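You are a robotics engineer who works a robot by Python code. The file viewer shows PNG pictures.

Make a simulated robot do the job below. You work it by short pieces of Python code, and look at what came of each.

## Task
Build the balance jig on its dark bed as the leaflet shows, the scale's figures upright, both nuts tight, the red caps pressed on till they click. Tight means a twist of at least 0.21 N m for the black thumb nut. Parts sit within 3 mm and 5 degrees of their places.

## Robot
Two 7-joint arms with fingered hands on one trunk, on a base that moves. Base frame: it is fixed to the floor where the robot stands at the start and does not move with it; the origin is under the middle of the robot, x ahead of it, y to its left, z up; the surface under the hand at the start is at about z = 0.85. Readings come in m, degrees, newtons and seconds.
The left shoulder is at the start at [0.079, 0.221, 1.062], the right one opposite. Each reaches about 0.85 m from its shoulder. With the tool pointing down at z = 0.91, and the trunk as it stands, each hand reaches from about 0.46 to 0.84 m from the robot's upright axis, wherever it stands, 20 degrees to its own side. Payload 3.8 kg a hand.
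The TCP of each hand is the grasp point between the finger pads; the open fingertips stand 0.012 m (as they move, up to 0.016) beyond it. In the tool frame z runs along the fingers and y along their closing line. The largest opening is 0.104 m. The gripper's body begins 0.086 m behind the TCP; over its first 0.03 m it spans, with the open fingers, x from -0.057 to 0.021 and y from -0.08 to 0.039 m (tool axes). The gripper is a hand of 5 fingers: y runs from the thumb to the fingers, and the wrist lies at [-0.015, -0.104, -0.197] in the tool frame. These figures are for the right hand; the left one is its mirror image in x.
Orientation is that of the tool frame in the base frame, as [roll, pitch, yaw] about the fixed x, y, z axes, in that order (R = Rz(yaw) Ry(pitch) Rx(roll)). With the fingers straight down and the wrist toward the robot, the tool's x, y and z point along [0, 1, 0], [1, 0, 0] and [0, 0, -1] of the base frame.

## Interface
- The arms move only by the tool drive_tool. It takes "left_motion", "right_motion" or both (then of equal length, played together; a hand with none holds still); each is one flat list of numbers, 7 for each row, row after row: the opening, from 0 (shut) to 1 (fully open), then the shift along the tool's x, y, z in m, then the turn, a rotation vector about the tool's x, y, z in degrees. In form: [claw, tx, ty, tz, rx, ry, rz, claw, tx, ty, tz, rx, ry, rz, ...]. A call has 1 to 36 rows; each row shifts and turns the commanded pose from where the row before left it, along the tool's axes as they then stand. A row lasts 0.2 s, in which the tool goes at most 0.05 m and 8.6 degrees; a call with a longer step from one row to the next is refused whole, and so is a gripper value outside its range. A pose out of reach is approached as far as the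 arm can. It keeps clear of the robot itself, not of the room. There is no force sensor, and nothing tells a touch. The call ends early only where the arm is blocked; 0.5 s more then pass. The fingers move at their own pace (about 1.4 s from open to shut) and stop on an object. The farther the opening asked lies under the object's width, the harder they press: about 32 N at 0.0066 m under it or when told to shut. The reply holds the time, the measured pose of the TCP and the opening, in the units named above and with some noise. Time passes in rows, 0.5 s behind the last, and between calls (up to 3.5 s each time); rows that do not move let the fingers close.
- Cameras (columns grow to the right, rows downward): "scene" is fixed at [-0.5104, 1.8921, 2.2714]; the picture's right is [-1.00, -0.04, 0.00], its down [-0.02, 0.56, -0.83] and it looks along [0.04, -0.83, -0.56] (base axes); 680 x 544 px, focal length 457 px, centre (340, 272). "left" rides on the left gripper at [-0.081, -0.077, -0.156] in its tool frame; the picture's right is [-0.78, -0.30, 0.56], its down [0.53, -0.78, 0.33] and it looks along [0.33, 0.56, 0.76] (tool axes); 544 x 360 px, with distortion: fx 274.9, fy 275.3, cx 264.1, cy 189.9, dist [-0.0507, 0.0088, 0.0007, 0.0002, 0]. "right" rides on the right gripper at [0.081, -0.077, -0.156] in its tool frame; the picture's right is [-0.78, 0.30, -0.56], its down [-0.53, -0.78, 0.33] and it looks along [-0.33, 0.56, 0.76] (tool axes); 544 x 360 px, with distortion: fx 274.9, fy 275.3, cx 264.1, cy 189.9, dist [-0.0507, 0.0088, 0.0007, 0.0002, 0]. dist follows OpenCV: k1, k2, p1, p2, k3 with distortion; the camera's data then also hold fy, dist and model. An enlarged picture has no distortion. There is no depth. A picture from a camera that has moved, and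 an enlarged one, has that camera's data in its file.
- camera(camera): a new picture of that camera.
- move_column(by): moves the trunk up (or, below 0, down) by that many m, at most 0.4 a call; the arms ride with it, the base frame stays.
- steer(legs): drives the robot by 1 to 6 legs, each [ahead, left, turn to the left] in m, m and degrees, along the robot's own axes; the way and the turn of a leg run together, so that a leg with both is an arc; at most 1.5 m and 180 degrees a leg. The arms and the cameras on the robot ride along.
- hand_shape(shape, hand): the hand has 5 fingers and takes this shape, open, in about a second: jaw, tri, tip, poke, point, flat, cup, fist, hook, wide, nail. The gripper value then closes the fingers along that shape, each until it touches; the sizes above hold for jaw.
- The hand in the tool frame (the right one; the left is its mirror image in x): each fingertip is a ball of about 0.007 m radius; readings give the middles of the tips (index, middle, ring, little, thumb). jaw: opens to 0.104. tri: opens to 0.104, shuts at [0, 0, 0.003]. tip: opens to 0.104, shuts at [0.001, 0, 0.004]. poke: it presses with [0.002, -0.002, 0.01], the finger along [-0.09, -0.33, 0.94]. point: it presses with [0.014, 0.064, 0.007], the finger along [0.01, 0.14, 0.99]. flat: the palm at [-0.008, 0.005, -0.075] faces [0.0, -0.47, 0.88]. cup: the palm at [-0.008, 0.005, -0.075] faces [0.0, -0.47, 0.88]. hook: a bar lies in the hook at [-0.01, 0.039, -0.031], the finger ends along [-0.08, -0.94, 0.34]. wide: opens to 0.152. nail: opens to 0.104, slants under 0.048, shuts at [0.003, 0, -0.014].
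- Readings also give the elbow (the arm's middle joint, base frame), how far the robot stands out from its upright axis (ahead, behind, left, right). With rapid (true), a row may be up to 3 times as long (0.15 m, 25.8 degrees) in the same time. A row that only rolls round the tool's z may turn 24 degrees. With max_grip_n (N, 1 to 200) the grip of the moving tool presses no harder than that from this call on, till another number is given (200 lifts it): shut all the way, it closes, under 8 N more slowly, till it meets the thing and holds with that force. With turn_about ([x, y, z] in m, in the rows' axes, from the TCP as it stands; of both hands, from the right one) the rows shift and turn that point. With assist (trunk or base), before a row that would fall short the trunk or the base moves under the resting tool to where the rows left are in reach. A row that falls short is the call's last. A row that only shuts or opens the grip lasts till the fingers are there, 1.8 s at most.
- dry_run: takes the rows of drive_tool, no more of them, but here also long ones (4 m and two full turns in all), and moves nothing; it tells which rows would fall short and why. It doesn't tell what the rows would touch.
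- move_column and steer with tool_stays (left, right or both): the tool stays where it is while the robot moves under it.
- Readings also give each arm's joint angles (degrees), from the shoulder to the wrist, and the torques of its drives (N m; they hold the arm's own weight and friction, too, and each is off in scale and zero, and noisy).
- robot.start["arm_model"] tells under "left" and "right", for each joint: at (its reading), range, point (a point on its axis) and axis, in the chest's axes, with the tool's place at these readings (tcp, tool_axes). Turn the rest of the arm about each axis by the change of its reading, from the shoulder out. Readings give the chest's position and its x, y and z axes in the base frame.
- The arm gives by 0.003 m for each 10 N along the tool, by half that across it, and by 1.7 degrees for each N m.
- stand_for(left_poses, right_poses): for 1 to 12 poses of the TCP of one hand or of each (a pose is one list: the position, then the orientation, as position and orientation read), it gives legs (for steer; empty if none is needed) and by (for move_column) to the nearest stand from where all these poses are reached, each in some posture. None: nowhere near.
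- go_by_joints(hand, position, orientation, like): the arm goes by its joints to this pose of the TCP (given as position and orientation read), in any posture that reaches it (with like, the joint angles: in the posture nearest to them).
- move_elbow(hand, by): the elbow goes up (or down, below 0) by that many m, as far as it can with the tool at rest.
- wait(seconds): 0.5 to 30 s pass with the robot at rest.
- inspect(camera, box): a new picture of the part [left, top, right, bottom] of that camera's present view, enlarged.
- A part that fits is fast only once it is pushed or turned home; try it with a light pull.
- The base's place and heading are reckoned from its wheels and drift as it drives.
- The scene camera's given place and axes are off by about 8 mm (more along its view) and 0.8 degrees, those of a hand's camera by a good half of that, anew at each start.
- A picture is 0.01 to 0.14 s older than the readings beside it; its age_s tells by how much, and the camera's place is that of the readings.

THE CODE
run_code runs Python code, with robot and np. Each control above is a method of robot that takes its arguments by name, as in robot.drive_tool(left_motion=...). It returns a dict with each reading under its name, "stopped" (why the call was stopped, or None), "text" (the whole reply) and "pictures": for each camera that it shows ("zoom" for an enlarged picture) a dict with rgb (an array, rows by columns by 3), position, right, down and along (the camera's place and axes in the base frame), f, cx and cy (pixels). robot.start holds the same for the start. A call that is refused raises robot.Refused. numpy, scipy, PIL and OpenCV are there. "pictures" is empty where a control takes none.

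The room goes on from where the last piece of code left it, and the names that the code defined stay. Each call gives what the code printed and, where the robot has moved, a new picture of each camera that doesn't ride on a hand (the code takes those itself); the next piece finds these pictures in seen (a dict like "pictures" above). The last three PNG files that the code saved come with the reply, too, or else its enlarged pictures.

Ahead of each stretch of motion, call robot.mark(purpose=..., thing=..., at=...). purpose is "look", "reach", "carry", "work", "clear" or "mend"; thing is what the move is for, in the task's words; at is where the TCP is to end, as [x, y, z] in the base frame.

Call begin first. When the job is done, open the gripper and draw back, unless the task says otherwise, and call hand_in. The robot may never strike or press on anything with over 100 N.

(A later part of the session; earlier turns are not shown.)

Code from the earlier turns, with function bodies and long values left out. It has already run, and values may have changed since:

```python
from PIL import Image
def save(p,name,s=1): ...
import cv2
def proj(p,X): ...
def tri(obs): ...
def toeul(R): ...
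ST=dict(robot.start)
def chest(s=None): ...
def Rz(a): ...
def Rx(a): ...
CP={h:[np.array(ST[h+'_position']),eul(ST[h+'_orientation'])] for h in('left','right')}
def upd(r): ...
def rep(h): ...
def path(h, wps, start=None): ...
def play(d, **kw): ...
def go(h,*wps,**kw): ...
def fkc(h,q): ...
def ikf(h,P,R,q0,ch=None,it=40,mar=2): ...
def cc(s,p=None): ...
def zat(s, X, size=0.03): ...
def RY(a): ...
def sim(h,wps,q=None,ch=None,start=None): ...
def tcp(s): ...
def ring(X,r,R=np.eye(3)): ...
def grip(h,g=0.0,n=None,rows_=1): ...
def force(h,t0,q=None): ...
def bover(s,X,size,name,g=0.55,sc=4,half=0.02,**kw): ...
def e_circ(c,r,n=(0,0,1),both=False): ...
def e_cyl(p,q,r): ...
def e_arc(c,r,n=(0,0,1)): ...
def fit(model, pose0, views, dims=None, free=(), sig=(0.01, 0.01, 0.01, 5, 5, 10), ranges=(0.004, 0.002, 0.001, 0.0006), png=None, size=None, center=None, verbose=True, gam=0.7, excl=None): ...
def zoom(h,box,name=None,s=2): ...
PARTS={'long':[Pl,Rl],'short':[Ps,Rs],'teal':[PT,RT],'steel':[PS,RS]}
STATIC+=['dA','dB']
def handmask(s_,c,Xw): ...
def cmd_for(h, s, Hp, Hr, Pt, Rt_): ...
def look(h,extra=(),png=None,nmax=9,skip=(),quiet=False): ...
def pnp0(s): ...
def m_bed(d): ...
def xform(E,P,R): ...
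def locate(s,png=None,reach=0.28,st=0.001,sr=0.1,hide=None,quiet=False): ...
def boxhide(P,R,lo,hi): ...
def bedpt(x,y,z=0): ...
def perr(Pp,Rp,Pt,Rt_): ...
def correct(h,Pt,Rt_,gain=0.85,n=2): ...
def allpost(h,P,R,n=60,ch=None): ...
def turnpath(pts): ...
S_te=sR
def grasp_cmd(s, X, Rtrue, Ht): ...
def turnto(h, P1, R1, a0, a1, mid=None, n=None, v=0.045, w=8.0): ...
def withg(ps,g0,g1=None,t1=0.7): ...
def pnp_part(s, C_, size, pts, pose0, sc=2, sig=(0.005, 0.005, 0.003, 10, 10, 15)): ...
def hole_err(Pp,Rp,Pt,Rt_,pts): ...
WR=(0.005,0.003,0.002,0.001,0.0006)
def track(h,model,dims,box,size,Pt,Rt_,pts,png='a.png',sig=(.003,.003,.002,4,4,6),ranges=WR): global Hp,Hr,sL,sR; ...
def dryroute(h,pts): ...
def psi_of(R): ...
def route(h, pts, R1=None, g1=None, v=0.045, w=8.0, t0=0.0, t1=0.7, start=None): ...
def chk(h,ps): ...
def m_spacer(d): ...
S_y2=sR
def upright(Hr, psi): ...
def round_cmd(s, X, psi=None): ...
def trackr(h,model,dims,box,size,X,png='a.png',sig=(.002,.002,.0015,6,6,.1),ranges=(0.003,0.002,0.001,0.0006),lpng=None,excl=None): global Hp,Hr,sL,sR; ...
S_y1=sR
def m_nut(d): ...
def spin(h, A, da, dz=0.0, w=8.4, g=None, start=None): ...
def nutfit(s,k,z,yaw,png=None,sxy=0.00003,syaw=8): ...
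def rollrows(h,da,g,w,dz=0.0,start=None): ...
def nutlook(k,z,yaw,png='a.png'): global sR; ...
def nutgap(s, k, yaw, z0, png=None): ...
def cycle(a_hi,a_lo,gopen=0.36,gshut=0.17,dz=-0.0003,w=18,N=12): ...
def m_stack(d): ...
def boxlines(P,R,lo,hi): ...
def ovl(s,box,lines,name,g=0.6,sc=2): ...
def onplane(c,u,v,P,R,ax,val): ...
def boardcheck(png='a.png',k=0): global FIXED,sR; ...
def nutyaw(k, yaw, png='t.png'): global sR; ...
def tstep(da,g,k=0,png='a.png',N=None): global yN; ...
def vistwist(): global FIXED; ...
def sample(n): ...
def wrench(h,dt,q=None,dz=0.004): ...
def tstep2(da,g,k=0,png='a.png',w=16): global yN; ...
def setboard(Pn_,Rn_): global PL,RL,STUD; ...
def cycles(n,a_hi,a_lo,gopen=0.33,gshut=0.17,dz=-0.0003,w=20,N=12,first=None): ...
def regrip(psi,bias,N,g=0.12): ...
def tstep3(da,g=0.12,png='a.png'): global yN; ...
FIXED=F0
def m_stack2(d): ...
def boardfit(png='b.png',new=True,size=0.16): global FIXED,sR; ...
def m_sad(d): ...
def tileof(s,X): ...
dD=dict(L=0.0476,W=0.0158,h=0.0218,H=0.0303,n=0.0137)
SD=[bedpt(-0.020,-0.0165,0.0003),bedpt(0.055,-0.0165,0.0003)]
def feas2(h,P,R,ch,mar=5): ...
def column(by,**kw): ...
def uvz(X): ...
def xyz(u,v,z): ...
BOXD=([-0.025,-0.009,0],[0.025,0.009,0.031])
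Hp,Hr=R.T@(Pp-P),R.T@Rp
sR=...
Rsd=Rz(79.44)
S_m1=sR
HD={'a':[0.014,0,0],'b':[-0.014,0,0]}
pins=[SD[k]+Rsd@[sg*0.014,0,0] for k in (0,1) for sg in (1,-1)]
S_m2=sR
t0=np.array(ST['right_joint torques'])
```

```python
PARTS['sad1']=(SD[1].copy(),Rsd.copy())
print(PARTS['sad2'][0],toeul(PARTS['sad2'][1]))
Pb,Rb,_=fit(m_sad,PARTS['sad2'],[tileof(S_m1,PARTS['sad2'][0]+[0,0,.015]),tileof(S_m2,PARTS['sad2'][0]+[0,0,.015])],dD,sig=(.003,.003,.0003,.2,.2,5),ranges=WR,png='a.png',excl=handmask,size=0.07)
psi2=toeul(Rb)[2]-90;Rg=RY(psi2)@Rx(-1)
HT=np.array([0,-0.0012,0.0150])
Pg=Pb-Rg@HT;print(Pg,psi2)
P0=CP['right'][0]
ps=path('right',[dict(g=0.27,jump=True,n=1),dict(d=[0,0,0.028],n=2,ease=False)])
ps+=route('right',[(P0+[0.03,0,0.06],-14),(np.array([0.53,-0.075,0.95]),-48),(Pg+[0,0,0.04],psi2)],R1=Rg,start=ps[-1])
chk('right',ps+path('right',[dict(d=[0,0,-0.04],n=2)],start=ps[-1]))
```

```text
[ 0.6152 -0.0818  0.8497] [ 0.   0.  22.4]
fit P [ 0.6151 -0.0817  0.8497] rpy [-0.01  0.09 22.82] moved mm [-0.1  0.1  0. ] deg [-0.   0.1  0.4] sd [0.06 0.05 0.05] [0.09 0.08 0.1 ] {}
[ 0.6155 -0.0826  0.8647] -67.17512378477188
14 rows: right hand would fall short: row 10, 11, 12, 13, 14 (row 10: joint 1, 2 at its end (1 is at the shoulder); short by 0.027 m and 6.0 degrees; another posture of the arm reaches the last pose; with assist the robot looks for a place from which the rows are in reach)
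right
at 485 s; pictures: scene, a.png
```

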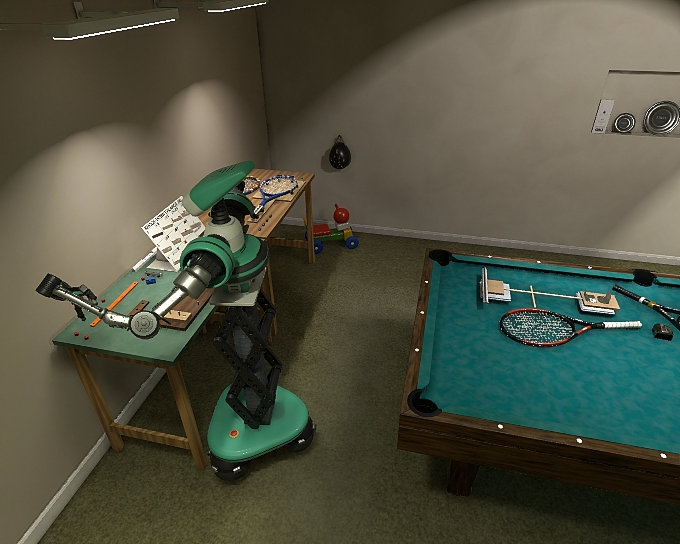

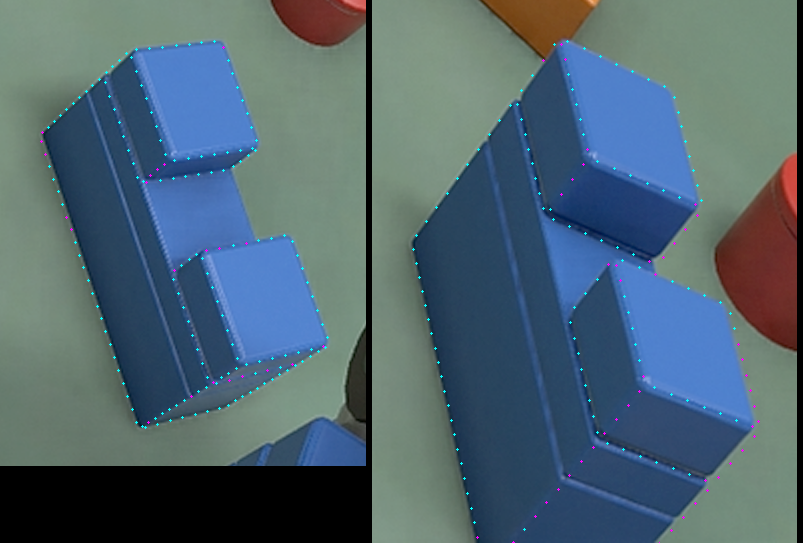

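```python
ch=chest();q0=np.array(ST['right_joint angles'])
qa,e=ikf('right',P0+[0,0,0.05],CP['right'][1],q0,ch);print(qa.round(),e)
for seed in ([48,26,-61,46,19,-70,97],[20,50,-40,60,20,-60,90],[35,4,1,46,-33,-67,73]):
    qb,e=ikf('right',Pg+[0,0,0.065],Rg,np.array(seed,float),ch);print('to',qb.round(),e)
    for t in np.linspace(0,1,7):
        p,r,pts,ax=fkc('right',np.radians(qa+(qb-qa)*t));print('   ',(ch[1]@p+ch[0]).round(3),(ch[1]@r)[:,2].round(2),round(psi_of(ch[1]@r)),(ch[1]@pts[3]+ch[0]).round(2))
```

```text
[-35. 106. -19. 127.  -1. -39. 114.] 5.383250622136417e-05
to [ 49.  35. -59.  64.  20. -82.  96.] 2.3749821429117633e-05
    [ 0.363 -0.093  0.935] [ 0.02 -0.01 -1.  ] -11 [ 0.12 -0.23  1.39]
    [ 0.411 -0.182  0.941] [ 0.13 -0.11 -0.99] -28 [ 0.08 -0.23  1.35]
    [ 0.436 -0.235  0.928] [ 0.16 -0.15 -0.98] -44 [ 0.07 -0.23  1.29]
    [ 0.463 -0.244  0.904] [ 0.14 -0.13 -0.98] -57 [ 0.09 -0.21  1.24]
    [ 0.504 -0.213  0.886] [ 0.1  -0.08 -0.99] -64 [ 0.13 -0.18  1.2 ]
    [ 0.558 -0.154  0.891] [ 0.05 -0.03 -1.  ] -67 [ 0.19 -0.14  1.19]
    [ 0.615 -0.083  0.93 ] [ 0.01 -0.02 -1.  ] -67 [ 0.25 -0.09  1.2 ]
to [ 43.  31. -45.  64.  10. -84.  90.] 3.4666118641227366e-05
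    [ 0.363 -0.093  0.935] [ 0.02 -0.01 -1.  ] -11 [ 0.12 -0.23  1.39]
    [ 0.422 -0.18   0.948] [ 0.16 -0.12 -0.98] -27 [ 0.08 -0.23  1.35]
    [ 0.454 -0.238  0.945] [ 0.21 -0.19 -0.96] -42 [ 0.07 -0.23  1.29]
    [ 0.481 -0.254  0.926] [ 0.19 -0.2  -0.96] -55 [ 0.09 -0.21  1.23]
    [ 0.517 -0.228  0.906] [ 0.14 -0.15 -0.98] -64 [ 0.13 -0.17  1.19]
    [ 0.565 -0.166  0.903] [ 0.07 -0.08 -0.99] -67 [ 0.18 -0.13  1.17]
    [ 0.615 -0.083  0.93 ] [ 0.01 -0.02 -1.  ] -67 [ 0.25 -0.07  1.17]
to [ 32.   4.   2.  64. -32. -79.  65.] 2.4269929803076242e-05
    [ 0.363 -0.093  0.935] [ 0.02 -0.01 -1.  ] -11 [ 0.12 -0.23  1.39]
    [ 0.468 -0.165  0.984] [ 0.31 -0.15 -0.94] -21 [ 0.07 -0.23  1.33]
    [ 0.522 -0.239  1.023] [ 0.43 -0.3  -0.86] -37 [ 0.06 -0.22  1.25]
    [ 0.543 -0.287  1.026] [ 0.4  -0.39 -0.83] -54 [ 0.08 -0.18  1.18]
    [ 0.557 -0.284  0.993] [ 0.29 -0.36 -0.89] -67 [ 0.12 -0.12  1.13]
    [ 0.582 -0.215  0.95 ] [ 0.16 -0.21 -0.96] -71 [ 0.18 -0.05  1.11]
    [ 0.615 -0.083  0.93 ] [ 0.01 -0.02 -1.  ] -67 [0.23 0.03 1.12]
at 485 s; pictures: none, as the robot has not moved
```

```python
for Pt_,psi_,seed in ((np.array([0.43,-0.06,0.96]),-25,[28,70,-70,115,5,-48,97]),(np.array([0.43,-0.06,0.96]),-25,[0,60,-30,115,15,-58,80]),(np.array([0.41,-0.06,0.96]),-20,[10,75,-50,115,15,-48,90])):
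    qb,e=ikf('right',Pt_,RY(psi_),np.array(seed,float),ch);print('to',qb.round(),e)
    for qs in (qa,np.array([-60,105,0,127,-5,-42,118.])):
        qs,_=ikf('right',P0+[0,0,0.05],CP['right'][1],qs,ch)
        print('  from',qs.round(),[ (ch[1]@fkc('right',np.radians(qs+(qb-qs)*t))[0]+ch[0]).round(3).tolist() for t in (0.25,0.5,0.75)])
    sim('right',[(np.array([0.53,-0.075,0.95]),RY(-48)),(Pg+[0,0,0.04],Rg),(Pg,Rg)],q=qb,ch=ch,start=(Pt_,RY(psi_)))
```

```text
to [ 34.  80. -68. 123.  23. -61.  90.] 4.2371335197642065e-06
  from [-35. 106. -19. 127.  -1. -39. 114.] [[0.378, -0.121, 0.947], [0.391, -0.122, 0.95], [0.408, -0.098, 0.952]]
  from [-36. 106. -19. 127.  -2. -39. 115.] [[0.378, -0.123, 0.947], [0.39, -0.124, 0.95], [0.408, -0.1, 0.952]]
[ 0.53  -0.075  0.95 ] q [42.0, 58.0, -64.0, 98.0, 26.0, -77.0, 94.0] err 0.0001 worst 0.0001 elbow [ 0.18 -0.18  1.23]
[ 0.6155 -0.0826  0.9047] q [50.0, 33.0, -63.0, 59.0, 22.0, -78.0, 98.0] err 0.0000 worst 0.0002 elbow [ 0.26 -0.08  1.2 ]
[ 0.6155 -0.0826  0.8647] q [49.0, 29.0, -65.0, 50.0, 20.0, -72.0, 99.0] err 0.0002 worst 0.0002 elbow [ 0.26 -0.06  1.19]
to [ -3.  72. -27. 123.  20. -65.  78.] 0.00014499220075624158
  from [-35. 106. -19. 127.  -1. -39. 114.] [[0.386, -0.106, 0.945], [0.403, -0.106, 0.951], [0.416, -0.091, 0.955]]
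  from [-36. 106. -19. 127.  -2. -39. 115.] [[0.386, -0.107, 0.946], [0.402, -0.108, 0.952], [0.416, -0.092, 0.955]]
[ 0.53  -0.075  0.95 ] q [20.0, 46.0, -32.0, 98.0, 13.0, -83.0, 78.0] err 0.0001 worst 0.0001 elbow [ 0.15 -0.14  1.16]
[ 0.6155 -0.0826  0.9047] q [39.0, 25.0, -36.0, 59.0, 1.0, -80.0, 87.0] err 0.0000 worst 0.0000 elbow [ 0.24 -0.05  1.15]
[ 0.6155 -0.0826  0.8647] q [39.0, 22.0, -38.0, 50.0, -0.0, -73.0, 89.0] err 0.0002 worst 0.0002 elbow [ 0.25 -0.03  1.15]
to [ 12.  84. -48. 126.  20. -56.  86.] 0.00013449147690209115
  from [-35. 106. -19. 127.  -1. -39. 114.] [[0.375, -0.108, 0.945], [0.386, -0.107, 0.951], [0.397, -0.09, 0.955]]
  from [-36. 106. -19. 127.  -2. -39. 115.] [[0.375, -0.109, 0.946], [0.385, -0.108, 0.951], [0.397, -0.091, 0.955]]
[ 0.53  -0.075  0.95 ] q [28.0, 53.0, -45.0, 98.0, 19.0, -80.0, 86.0] err 0.0001 worst 0.0001 elbow [ 0.16 -0.16  1.19]
[ 0.6155 -0.0826  0.9047] q [43.0, 29.0, -47.0, 59.0, 10.0, -80.0, 92.0] err 0.0000 worst 0.0000 elbow [ 0.25 -0.07  1.17]
[ 0.6155 -0.0826  0.8647] q [43.0, 25.0, -49.0, 50.0, 8.0, -73.0, 93.0] err 0.0002 worst 0.0002 elbow [ 0.25 -0.05  1.17]
at 485 s; pictures: none, as the robot has not moved
```

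```python
robot.mark(purpose='clear',thing='blue saddle',at=list(P0+[0,0,0.06]))
ps=path('right',[dict(g=0.29,jump=True,n=1),dict(d=[0,0,0.06],n=3)])
play({'right':ps})
sR=look('right',quiet=True);locate(sR)
Pp,Rp,_=fit(m_sad,PARTS['sad1'],[sR],dD,sig=(.002,.002,.002,2,2,3),ranges=WR,png='a.png',excl=handmask,size=0.07);perr(Pp,Rp,SD[1],Rsd)
robot.mark(purpose='reach',thing='blue saddle',at=list(Pg))
Pw=np.array([0.43,-0.06,0.96])
upd(robot.go_by_joints(hand='right',position=list(Pw),orientation=list(toeul(RY(-25))),like=[15,74,-47,123,22,-63,84]))
CP['right']=[Pw.copy(),RY(-25)];rep('right')
ps=route('right',[(np.array([0.53,-0.072,0.95]),-50),(Pg+[0,0,0.035],psi2)],R1=Rg)
chk('right',ps+path('right',[dict(d=[0,0,-0.035],n=2)],start=ps[-1]))
```

```text
right t 487.1 P [ 0.3626 -0.092   0.9438] o [178.7, 0.5, 79.6] err mm [-0.4  0.7 -1.3] deg [ 0.1 -0.2  0.2] w 0.0314 q [-32.0, 110.0, -23.0, 129.0, -3.0, -39.0, 119.0]
  located: tcp [ 0.3626 -0.091   0.9452] shift [ 0.2 -0.  -0.5] -cmd [-0.4  1.7  0.1] deg [ 0.07 -0.27  0.23] 6 tiles
fit P [ 0.3618 -0.092   0.8717] rpy [-0.38  0.13 79.33] moved mm [ 0.6 -0.5  0.1] deg [-0.2 -0.3 -0.1] sd [0.13 0.18 0.44] [0.2  0.15 0.14] {}
ERR mm [ 0.6 -0.5  0.1] deg [-0.2  -0.35 -0.11]
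right t 489.1 P [ 0.4304 -0.0605  0.9596] o [179.9, 0.0, 64.9] err mm [ 0.4 -0.5 -0.4] deg [-0.  -0.1 -0.1] w 0.0316 q [13.0, 78.0, -45.0, 124.0, 22.0, -63.0, 85.0]
8 rows: every row is in reach
right
at 489 s; pictures: scene, a.png
```

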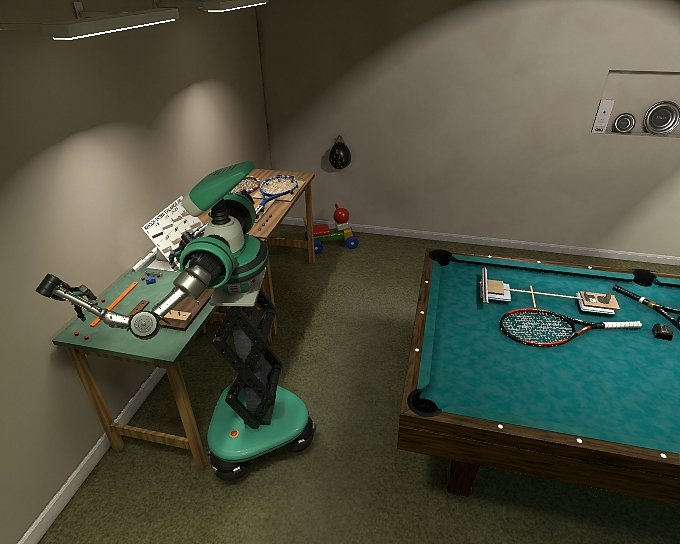

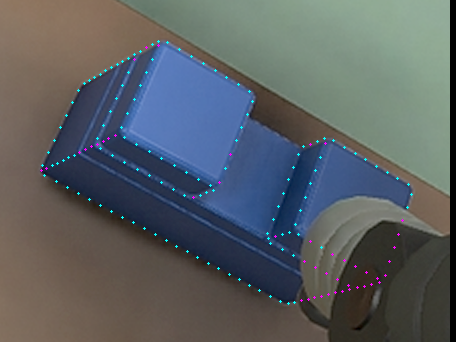

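```python
PARTS['sad1']=(np.r_[Pp[:2],0.8716],Rz(toeul(Rp)[2]));FIXED['sad1']=(m_sad,dD)
ps=route('right',[(np.array([0.53,-0.072,0.95]),-50),(Pg+[0,0,0.033],psi2)],R1=Rg)
play({'right':ps})
sR=look('right');save(sR['p'],'b.png',2)
Pb,Rb,_=fit(m_sad,(Pb,Rb),[sR],dD,sig=(.003,.003,.0003,.2,.2,3),ranges=WR,png='a.png',excl=handmask,size=0.07)
P,R=tcp(sR);print(R.T@(Pb-P)*1000,toeul(R.T@Rb))
S_m3=sR
for X,sz in [(np.array([0.62,-0.16,0.865]),0.1),(np.array([0.735,-0.22,0.865]),0.1)]: zat(sR,X,sz)
```

```text
right t 490.9 P [ 0.6145 -0.0816  0.8982] o [179.4, 0.2, 22.7] err mm [-1.   1.   0.5] deg [ 0.3  0.3 -0.1] w 0.0316 q [43.0, 29.0, -47.0, 59.0, 10.0, -80.0, 92.0]
snap 262 right used {'sc2': 0.05, 'c3': 0.02} not [] 
   tcp [ 0.6154 -0.0799  0.8981] -cmd mm [-0.1  2.7  0.4] deg [ 0.3   0.3  -0.15] -rd [ 0.9  1.7 -0.1]
fit P [ 0.6152 -0.0818  0.8498] rpy [-0.04  0.08 21.81] moved mm [ 0.1 -0.   0.1] deg [-0. -0. -1.] sd [0.07 0.1  0.16] [0.11 0.11 0.17] {}
[-0.7762  1.1589 48.3845] [-179.4303    0.0679    0.8585]
at 491 s; pictures: scene, b.png, a.png
```

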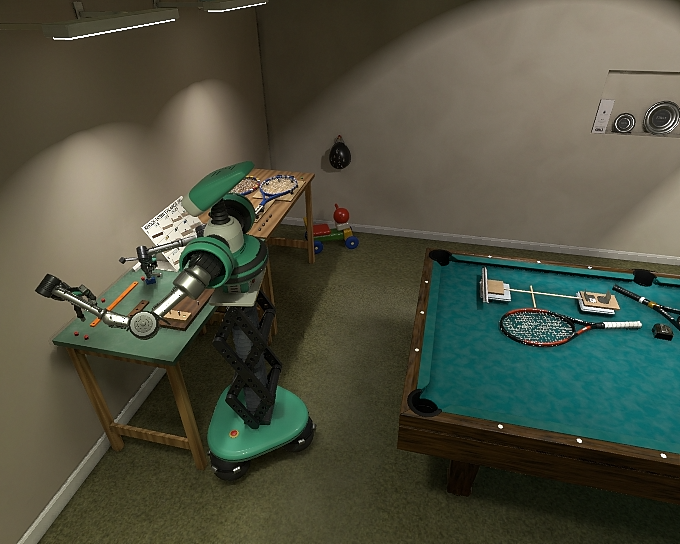

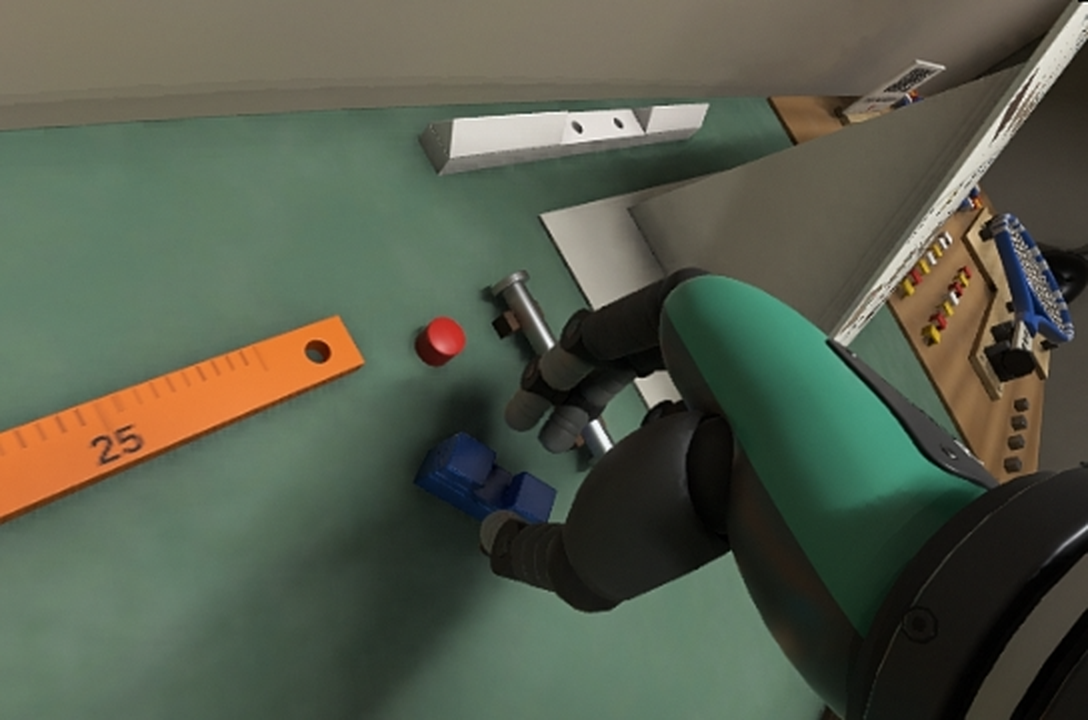

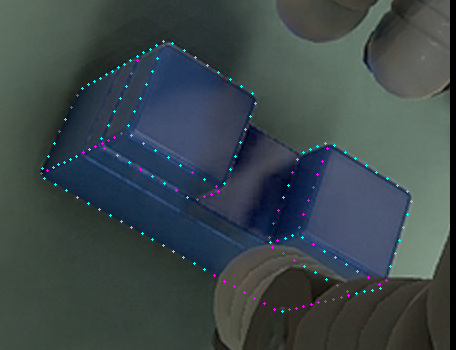

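```python
for box,k in (([200,30,300,96],5.4),([268,30,368,96],5.4),([230,95,330,161],5.4),([260,160,360,226],5.4)):
    t=zoom('right',box);t['k']=k;sR['z'].append(t)
Image.fromarray(np.vstack([np.hstack([t['rgb'][:358,:540] for t in sR['z'][-4:-2]]),np.hstack([t['rgb'][:358,:540] for t in sR['z'][-2:]])])).save('b.png')
Rb=Rz(22.2);Rg=RY(22.2-90)@Rx(-1)
Pc,Rc=grasp_cmd(sR,Pb,Rg,HT)
go('right',dict(P=Pc,R=Rc,g=0.25,n=3))
sR=look('right');P,R=tcp(sR);print(R.T@(Pb-P)*1000,toeul(R.T@Rb))
e=R.T@(Pb-P)-HT
if abs(e[1])<0.0016 and abs(e[0])<0.002 and abs(e[2])<0.002:
    grip('right',0.09,10,rows_=2);print(ST['right_fingertips'])
    sR=look('right');P,R=tcp(sR)
    Pp,Rp,_=fit(m_sad,(Pb,Rb),[sR],dD,sig=(.002,.002,.001,3,3,4),ranges=WR,png='a.png',excl=handmask,size=0.07)
    Hp,Hr=R.T@(Pp-P),R.T@Rp;print(Hp*1000,toeul(Hr));perr(Pp,Rp,Pb,Rb)
```

```text
right t 492.1 P [ 0.6153 -0.0847  0.864 ] o [178.6, -0.2, 22.2] err mm [-0.3  0.7 -0.4] deg [ 0.  -0.  -0.2] w 0.0252 q [42.0, 25.0, -48.0, 51.0, 8.0, -74.0, 94.0]
snap 263 right used {'sc2': 0.18, 'c3': 0.14} not [] 
   tcp [ 0.6154 -0.0832  0.8634] -cmd mm [-0.3  2.1 -0.9] deg [ 0.02  0.02 -0.08] -rd [ 0.1  1.5 -0.6]
[ 0.3427 -1.7689 13.6272] [-178.6274   -0.1442    0.0663]
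right t 493.4 P [ 0.6155 -0.0846  0.8643] o [178.6, -0.2, 22.2] err mm [-0.1  0.8 -0.1] deg [ 0.  -0.  -0.2] w 0.0134 q [42.0, 25.0, -48.0, 51.0, 8.0, -74.0, 94.0]
[[0.0082, 0.0125, 0.0043], [-0.0092, 0.0116, 0.0032], [-0.0248, -0.0076, -0.0593], [-0.036, -0.0075, -0.0654], [-0.0004, -0.0138, 0.0015]]
snap 264 right used {'sc2': 0.03, 'c3': 0.0} not [] 
   tcp [ 0.6154 -0.0836  0.8638] -cmd mm [-0.2  1.7 -0.6] deg [ 0.03 -0.   -0.15] -rd [-0.1  1.  -0.5]
fit P [ 0.6152 -0.0818  0.8503] rpy [ 2.68  0.4  19.7 ] moved mm [ 0.  -0.   0.5] deg [ 2.4  1.3 -2.5] sd [0.11 0.23 0.32] [0.31 0.24 0.25] {}
[ 0.446  -2.1058 13.4584] [-175.9637   -0.6301    2.4898]
ERR mm [ 0.  -0.   0.5] deg [ 2.36  1.33 -2.51]
at 493 s; pictures: scene, b.png, a.png
```

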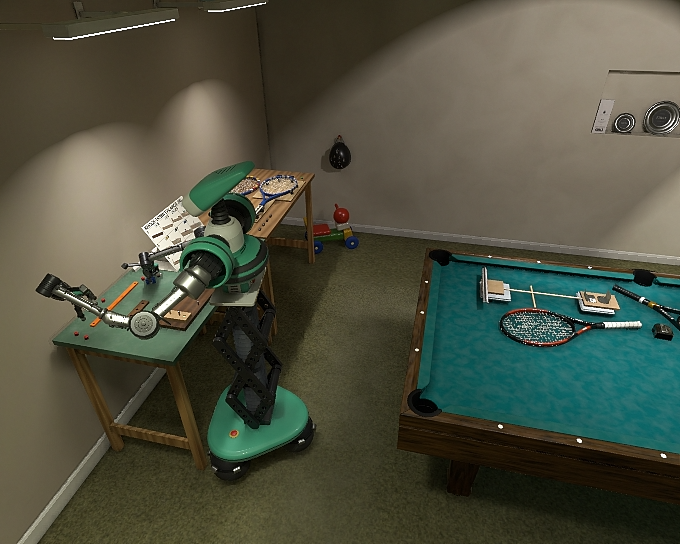

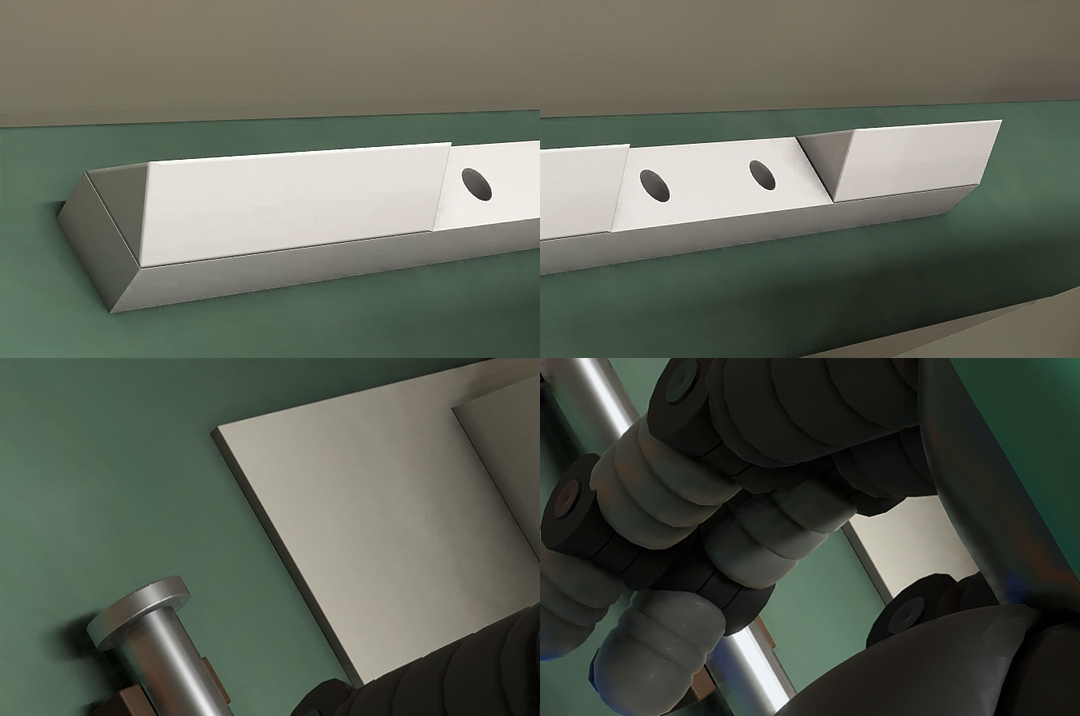

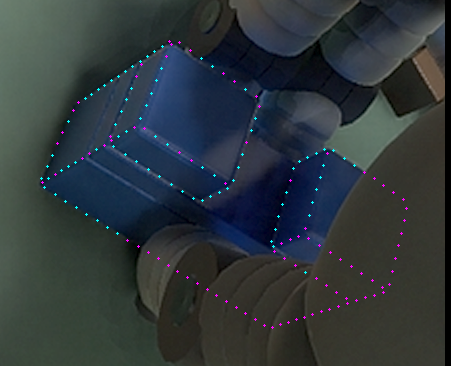

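```python
P0=CP['right'][0]
Pc,Rc=cmd_for('right',sR,Hp,Hr,SD[0]+[0,0,0.024],Rsd);print(Pc,toeul(Rc))
ps=path('right',[dict(d=[0,0,0.016],n=2,ease=False)])
ps+=route('right',[(P0+[-0.03,0.003,0.062],-62),(np.array([0.43,-0.075,0.955]),-28),(np.array([0.32,-0.077,0.945]),-12),(Pc,psi_of(Rc))],R1=Rc,start=ps[-1])
robot.mark(purpose='carry',thing='blue saddle',at=list(Pc-[0,0,0.024]))
if chk('right',ps+path('right',[dict(d=[0,0,-0.026],n=2)],start=ps[-1])):
    play({'right':ps})
    Pp,Rp=track('right',m_sad,dD,BOXD,0.07,SD[0],Rsd,HD)
    save(sR['p'],'b.png',2)
    bover(sR,SD[0]+[0,0,0.012],0.08,'c.png',sc=3,half=0.05,lines=[ring(p,0.003) for p in pins]+[ring(p+[0,0,0.0135],0.002) for p in pins])
```

```text
[ 0.2888 -0.0803  0.9098] [175.91    -0.4323  82.1209]
14 rows: every row is in reach
right 
right t 496.3 P [ 0.2894 -0.0796  0.9088] o [175.8, -0.3, 82.4] err mm [ 0.6  0.7 -1. ] deg [-0.1 -0.1  0.3] w 0.0131 q [-5.0, 100.0, -62.0, 132.0, -27.0, -43.0, 123.0]
t 496.3 in hand [ 0.  -1.9 13. ] [-178.3   -2.3    1.8] tips [[8.2, 12.5, 4.3], [-9.5, 11.2, 3.1], [-0.4, -13.8, 1.5]] w 0.0131
ERR mm [ 3.3 -2.5 23.6] deg [-2.3  -1.99  1.01]
   a err mm [ 3.  -2.5 23.2]
   b err mm [ 3.5 -2.6 24.1]
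at 496 s; pictures: scene, a.png, b.png, c.png
```

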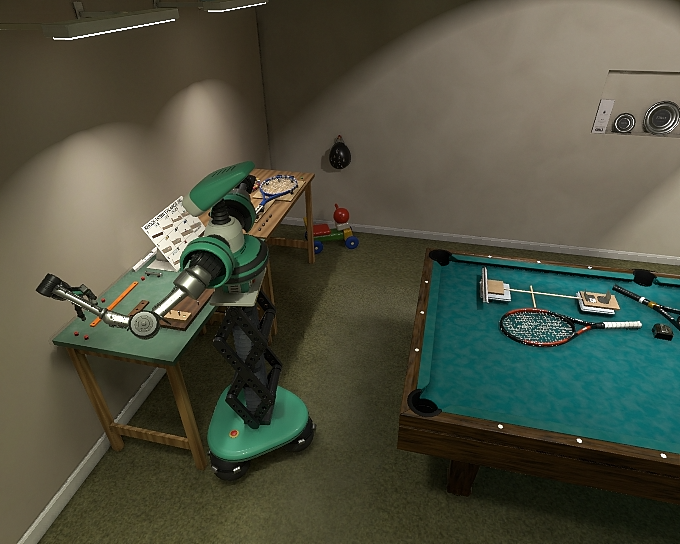

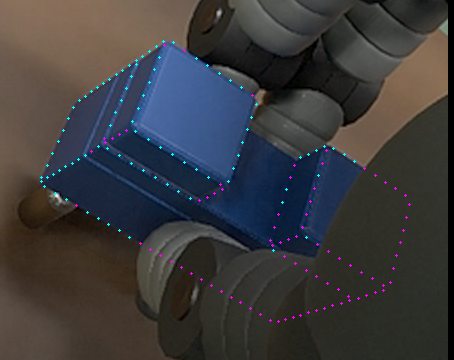

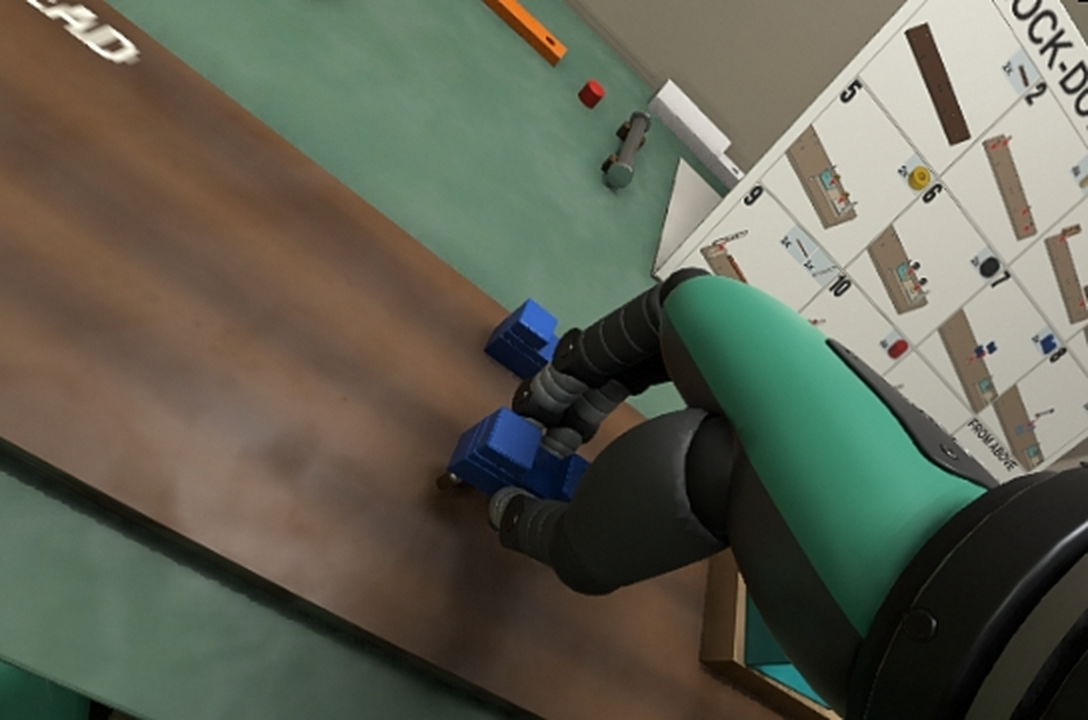

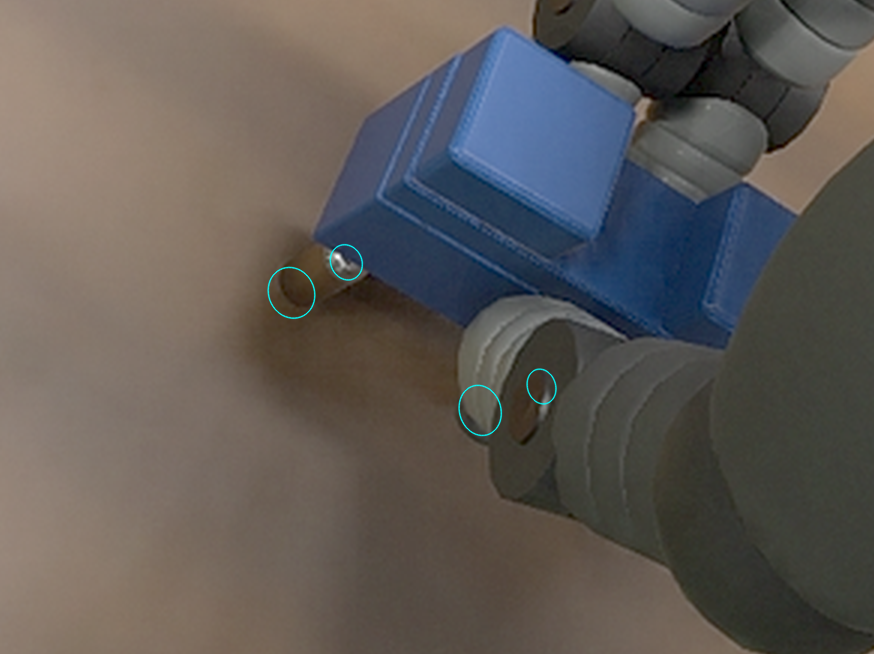

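```python
if 'pa' in STATIC: STATIC.remove('pa')
sR=look('right');P,R=tcp(sR);locate(sR,'a.png',hide=boxhide(P+R@Hp,R@Hr,*BOXD))
m_pin=lambda d:e_arc([0,0,0],0.003)+e_cyl([0,0,0.001],[0,0,0.009],0.003)
bover(sR,pins[0]+[0,0,0.005],0.03,'c.png',sc=5,half=0.015,lines=[ring(p,0.003) for p in pins]+[ring(p+[0,0,0.0135],0.0015) for p in pins]+[ring(p+[0,0,0.0105],0.003) for p in pins])
Pq,Rq,_=fit(m_sad,PARTS['sad1'],[sR],dD,sig=(.002,.002,.002,.2,.2,1),ranges=WR,png='b.png',excl=handmask,size=0.07)
```

```text
snap 266 right used {} not [] 
   tcp [ 0.2893 -0.0804  0.9097] -cmd mm [ 0.4 -0.2 -0. ] deg [-0.08 -0.14  0.2 ] -rd [-0.1 -0.8  0.9]
  located: tcp [ 0.2891 -0.0788  0.9103] shift [-0.1  1.6  0.5] -cmd [0.3 1.4 0.5] deg [ 0.04 -0.26  0.27] 7 tiles
fit P [ 0.3618 -0.092   0.8715] rpy [-0.04 -0.01 79.01] moved mm [-0.1  0.  -0.1] deg [ 0.  -0.  -0.3] sd [0.32 0.18 0.38] [0.1  0.11 0.24] {}
at 496 s; pictures: a.png, c.png, b.png
```

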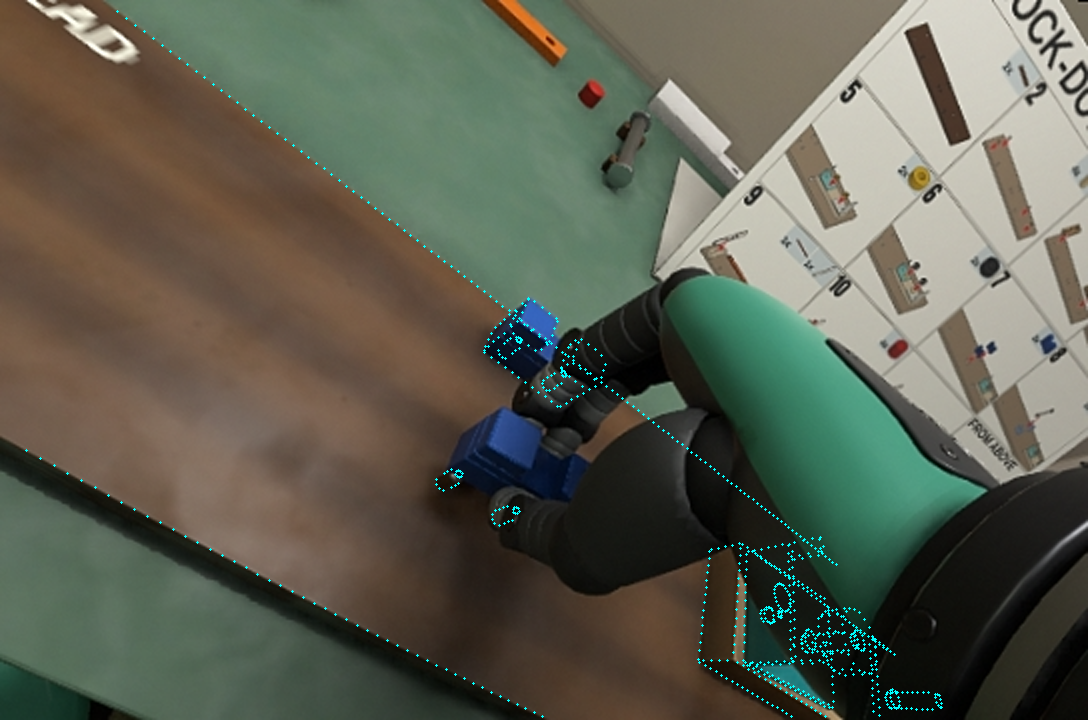

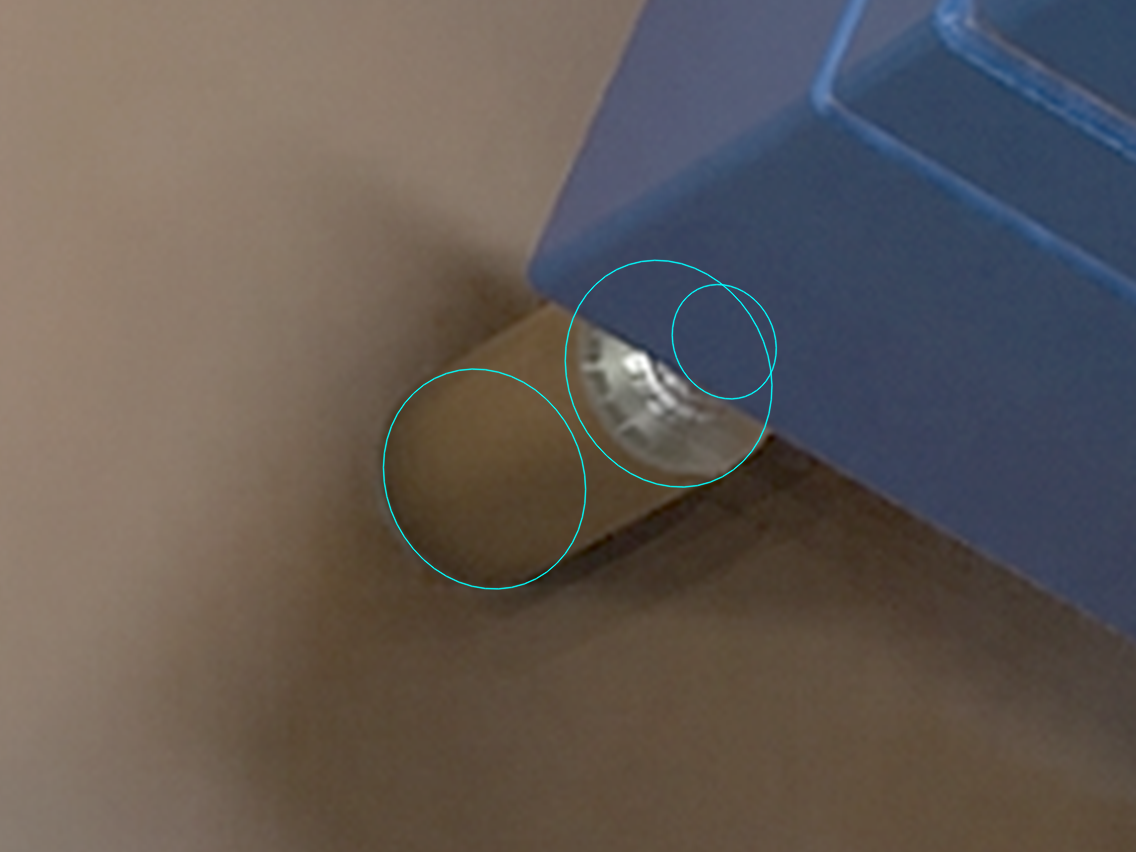

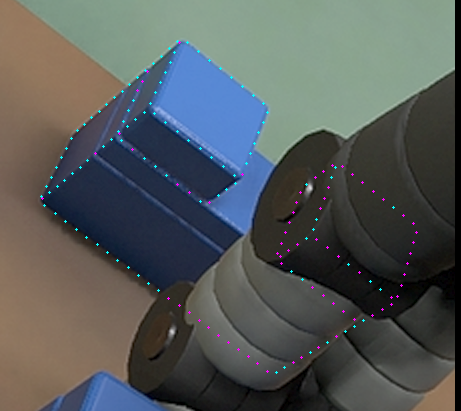

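```python
Pp,Rp=track('right',m_sad,dD,BOXD,0.07,SD[0],Rsd,HD)
Pc,Rc=cmd_for('right',sR,Hp,Hr,SD[0]+[0,0,0.0165],Rsd)
d=Pc-CP['right'][0];print(d*1000)
go('right',dict(P=Pc,R=Rc,n=2))
Pp,Rp=track('right',m_sad,dD,BOXD,0.07,SD[0],Rsd,HD)
```

```text
t 496.3 in hand [ 0.1 -2.1 12.7] [-178.5   -2.6    1.9] tips [[8.2, 12.5, 4.3], [-9.5, 11.2, 3.1], [-0.4, -13.8, 1.5]] w 0.0131
ERR mm [ 0.5 -0.6 25.9] deg [-2.39 -2.42  0.91]
   a err mm [ 0.3 -0.6 25.4]
   b err mm [ 0.7 -0.6 26.3]
[ 0.0159  0.0546 -9.4596]
right t 497.2 P [ 0.2886 -0.0793  0.901 ] o [178.5, -2.6, 81.1] err mm [-0.2  0.9  0.7] deg [ 0.1 -0.2 -0. ] w 0.013 q [-5.0, 99.0, -61.0, 130.0, -23.0, -39.0, 122.0]
t 497.2 in hand [ 0.5 -2.3 12.3] [-178.2   -1.9    1.4] tips [[8.2, 12.5, 4.3], [-8.6, 11.1, 2.2], [-0.4, -13.8, 1.5]] w 0.013
ERR mm [-1.1  0.5 16.5] deg [0.85 0.27 0.34]
   a err mm [-1.2  0.5 16.7]
   b err mm [-1.1  0.5 16.3]
at 497 s; pictures: scene, a.png
```

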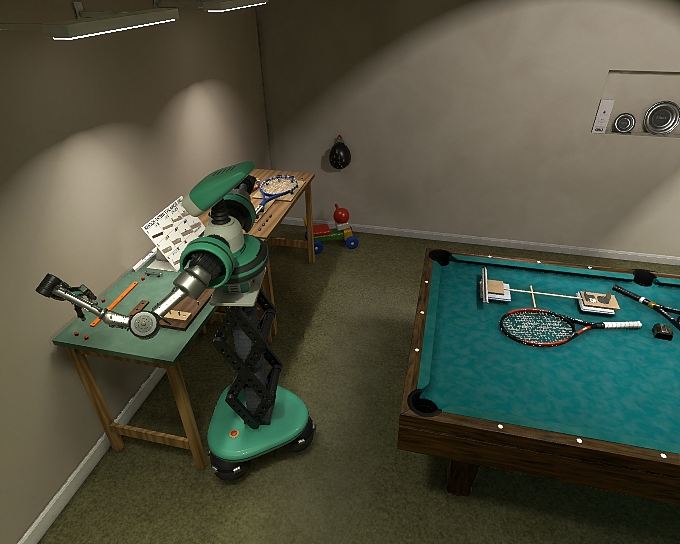

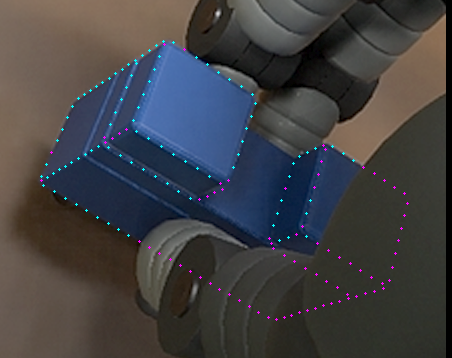

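```python
t0=np.array(ST['right_joint torques'])
go('right',dict(d=[0.0006,-0.0002,-0.003],n=1),dict(d=[0,0,-0.008],n=2,ease=False))
print(force('right',t0))
Pp,Rp=track('right',m_sad,dD,BOXD,0.07,SD[0],Rsd,HD)
```

```text
right t 498.2 P [ 0.2884 -0.08    0.8903] o [178.5, -2.6, 81.1] err mm [-1.   0.4  1. ] deg [ 0.1 -0.2 -0. ] w 0.013 q [-6.0, 97.0, -61.0, 128.0, -24.0, -39.0, 122.0]
[-0.3842 -0.231   1.4526]
t 498.2 in hand [ 0.4 -2.3 12.4] [-178.    -2.4    2.2] tips [[8.2, 12.5, 4.3], [-8.6, 11.1, 2.2], [-0.4, -13.8, 1.5]] w 0.013
ERR mm [-0.5  0.2  6.2] deg [ 0.41  0.55 -0.47]
   a err mm [-0.4  0.2  6.3]
   b err mm [-0.7  0.2  6.2]
at 498 s; pictures: scene, a.png
```

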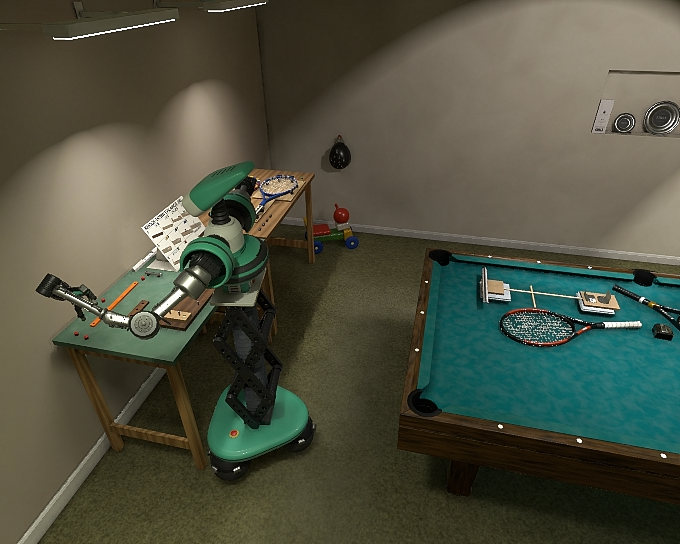

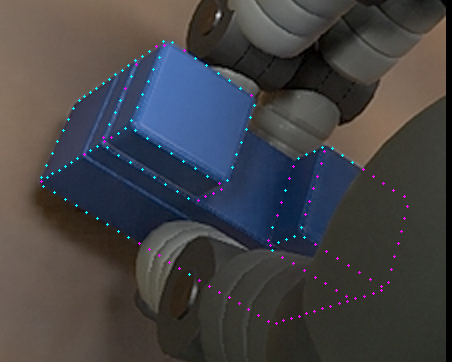

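```python
go('right',dict(d=[0.0003,0,-0.0075],n=2,ease=False))
print(force('right',t0))
Pp,Rp=track('right',m_sad,dD,BOXD,0.07,SD[0],Rsd,HD)
XA=np.array([0.62,-0.16,0.865])
ims=[]
for s_ in (S_te,S_y2,S_y1,S_m2):
    _,t=tileof(s_,XA);c=cc(s_,t);print(t['rgb'].shape,t.get('k'),c['position'].round(3),proj(c,XA).round())
    ims.append(cv2.resize((255*(t['rgb']/255.)**0.7).astype(np.uint8),(544,360)))
Image.fromarray(np.vstack([np.hstack(ims[:2]),np.hstack(ims[2:])])).save('b.png')
```

```text
right t 499.1 P [ 0.29   -0.0793  0.885 ] o [178.5, -2.6, 81.1] err mm [0.3 1.1 3.2] deg [ 0.1 -0.2 -0. ] w 0.0131 q [-6.0, 96.0, -61.0, 127.0, -24.0, -39.0, 121.0]
[ 1.5691 -1.1022 -2.5601]
t 499.1 in hand [ 0.2 -2.4 11.9] [-179.1   -3.     2.3] tips [[8.1, 11.3, 3.5], [-8.6, 11.1, 2.2], [-0.2, -15.1, 3.7]] w 0.0131
ERR mm [-0.3  0.6  1.7] deg [-0.41 -0.4  -0.62]
   a err mm [-0.2  0.6  1.6]
   b err mm [-0.5  0.7  1.7]
(358, 544, 3) 4.533333333333333 [0.735 0.115 1.072] [[312. 214.]]
(358, 544, 3) 3.022222222222222 [ 0.468 -0.075  1.046] [[269. 196.]]
(358, 544, 3) 5.978021978021978 [0.462 0.432 1.03 ] [[312. 228.]]
(358, 544, 3) 3.370909465316 [0.292 0.007 1.064] [[269. 185.]]
at 499 s; pictures: scene, a.png, b.png
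```

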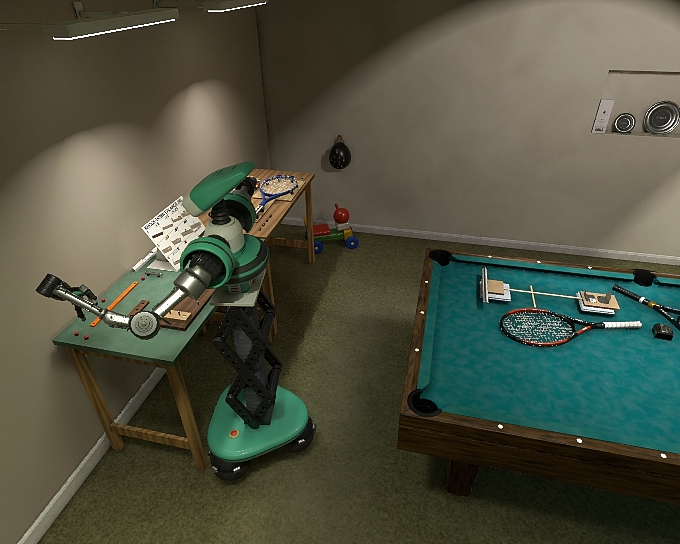

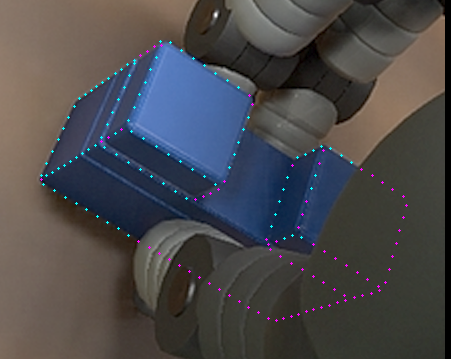

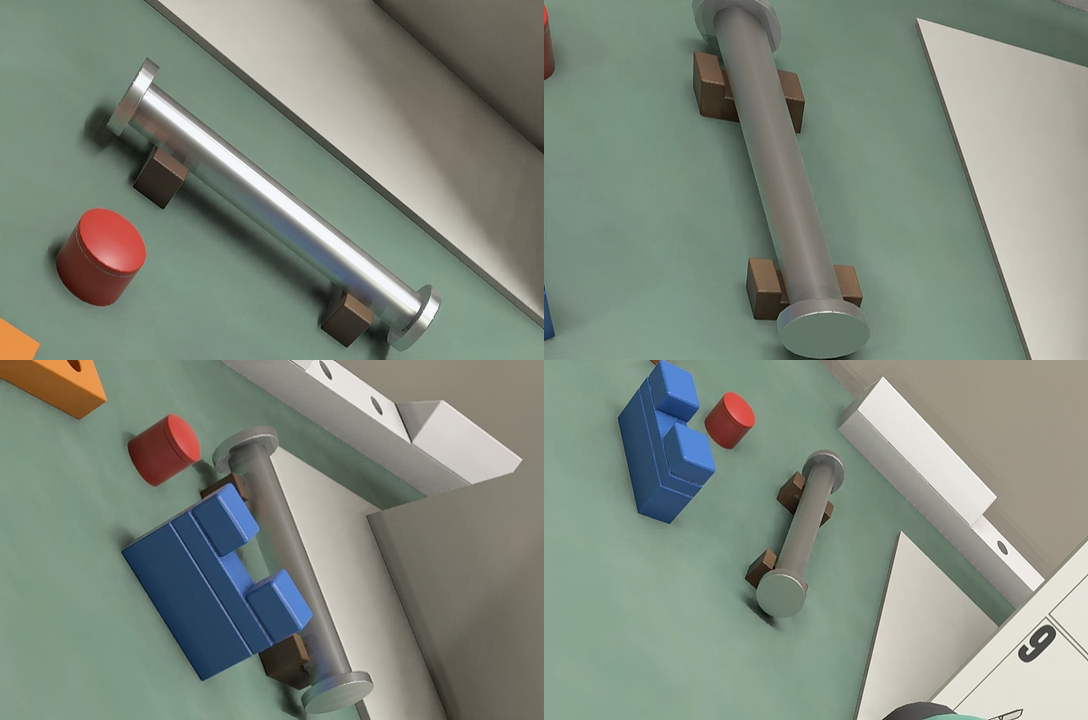

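```python
VA=[tileof(s_,XA) for s_ in (S_te,S_y2,S_y1,S_m2)];CA=[cc(*v) for v in VA]
A1,r1=tri([(CA[0],133,97),(CA[2],245,452-360),(CA[3],824-544,470-360)]);A0,r0=tri([(CA[0],415,318),(CA[1],280,330),(CA[2],338,690-360),(CA[3],782-544,592-360)]);print(A1,r1,A0,r0,np.linalg.norm(A1-A0))
def m_axle(d):
    L,r,Rf,t=d['L']/2,d['r'],d['R'],d['t']
    E=e_cyl([-L+0.012,0,0],[L-0.012,0,0],r)
    for sg in(1,-1):
        E+=e_circ([sg*(L+t),0,0],Rf,(sg,0,0))+e_circ([sg*L,0,0],Rf,(-sg,0,0))+e_arc([sg*L,0,0],Rf,(sg,0,0))+e_arc([sg*(L+t),0,0],Rf,(sg,0,0))
    return E
dA=dict(L=np.linalg.norm(A1-A0)-0.004,r=0.006,R=0.0105,t=0.004);a=A1-A0
PA,RA,dA=fit(m_axle,((A0+A1)/2,Rz(np.degrees(np.arctan2(a[1],a[0])))),VA,dA,free=('L','r','R','t'),sig=(.004,.004,.004,.01,1,4),ranges=WR,png='a.png',size=0.13)
print(PA,toeul(RA),dA,uvz(PA))
```

```text
[ 0.6764 -0.164   0.8636] [0.000345829604912351, 0.0009329085335179591, 0.0006786452034047229] [ 0.5813 -0.1464  0.8636] [0.0003501464269080258, 0.0001656212843748032, 0.0003286342072161335, 0.0002863100365684442] 0.09677948285930271
fit P [ 0.6293 -0.1556  0.8632] rpy [ -0.08   0.42 -10.77] moved mm [ 0.4 -0.4 -0.4] deg [ 0.   0.4 -0.3] sd [0.02 0.02 0.02] [0.01 0.03 0.03] {'L': np.float64(93.2), 'r': np.float64(5.8), 'R': np.float64(10.0), 't': np.float64(3.9)}
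[ 0.6293 -0.1556  0.8632] [ -0.0794   0.4226 -10.7739] {'L': np.float64(0.09317800502523926), 'r': np.float64(0.005758342121819248), 'R': np.float64(0.010049684980164135), 't': np.float64(0.00391255369178669)} [ 0.6471 -0.0376  0.8632]
at 499 s; pictures: a.png
```

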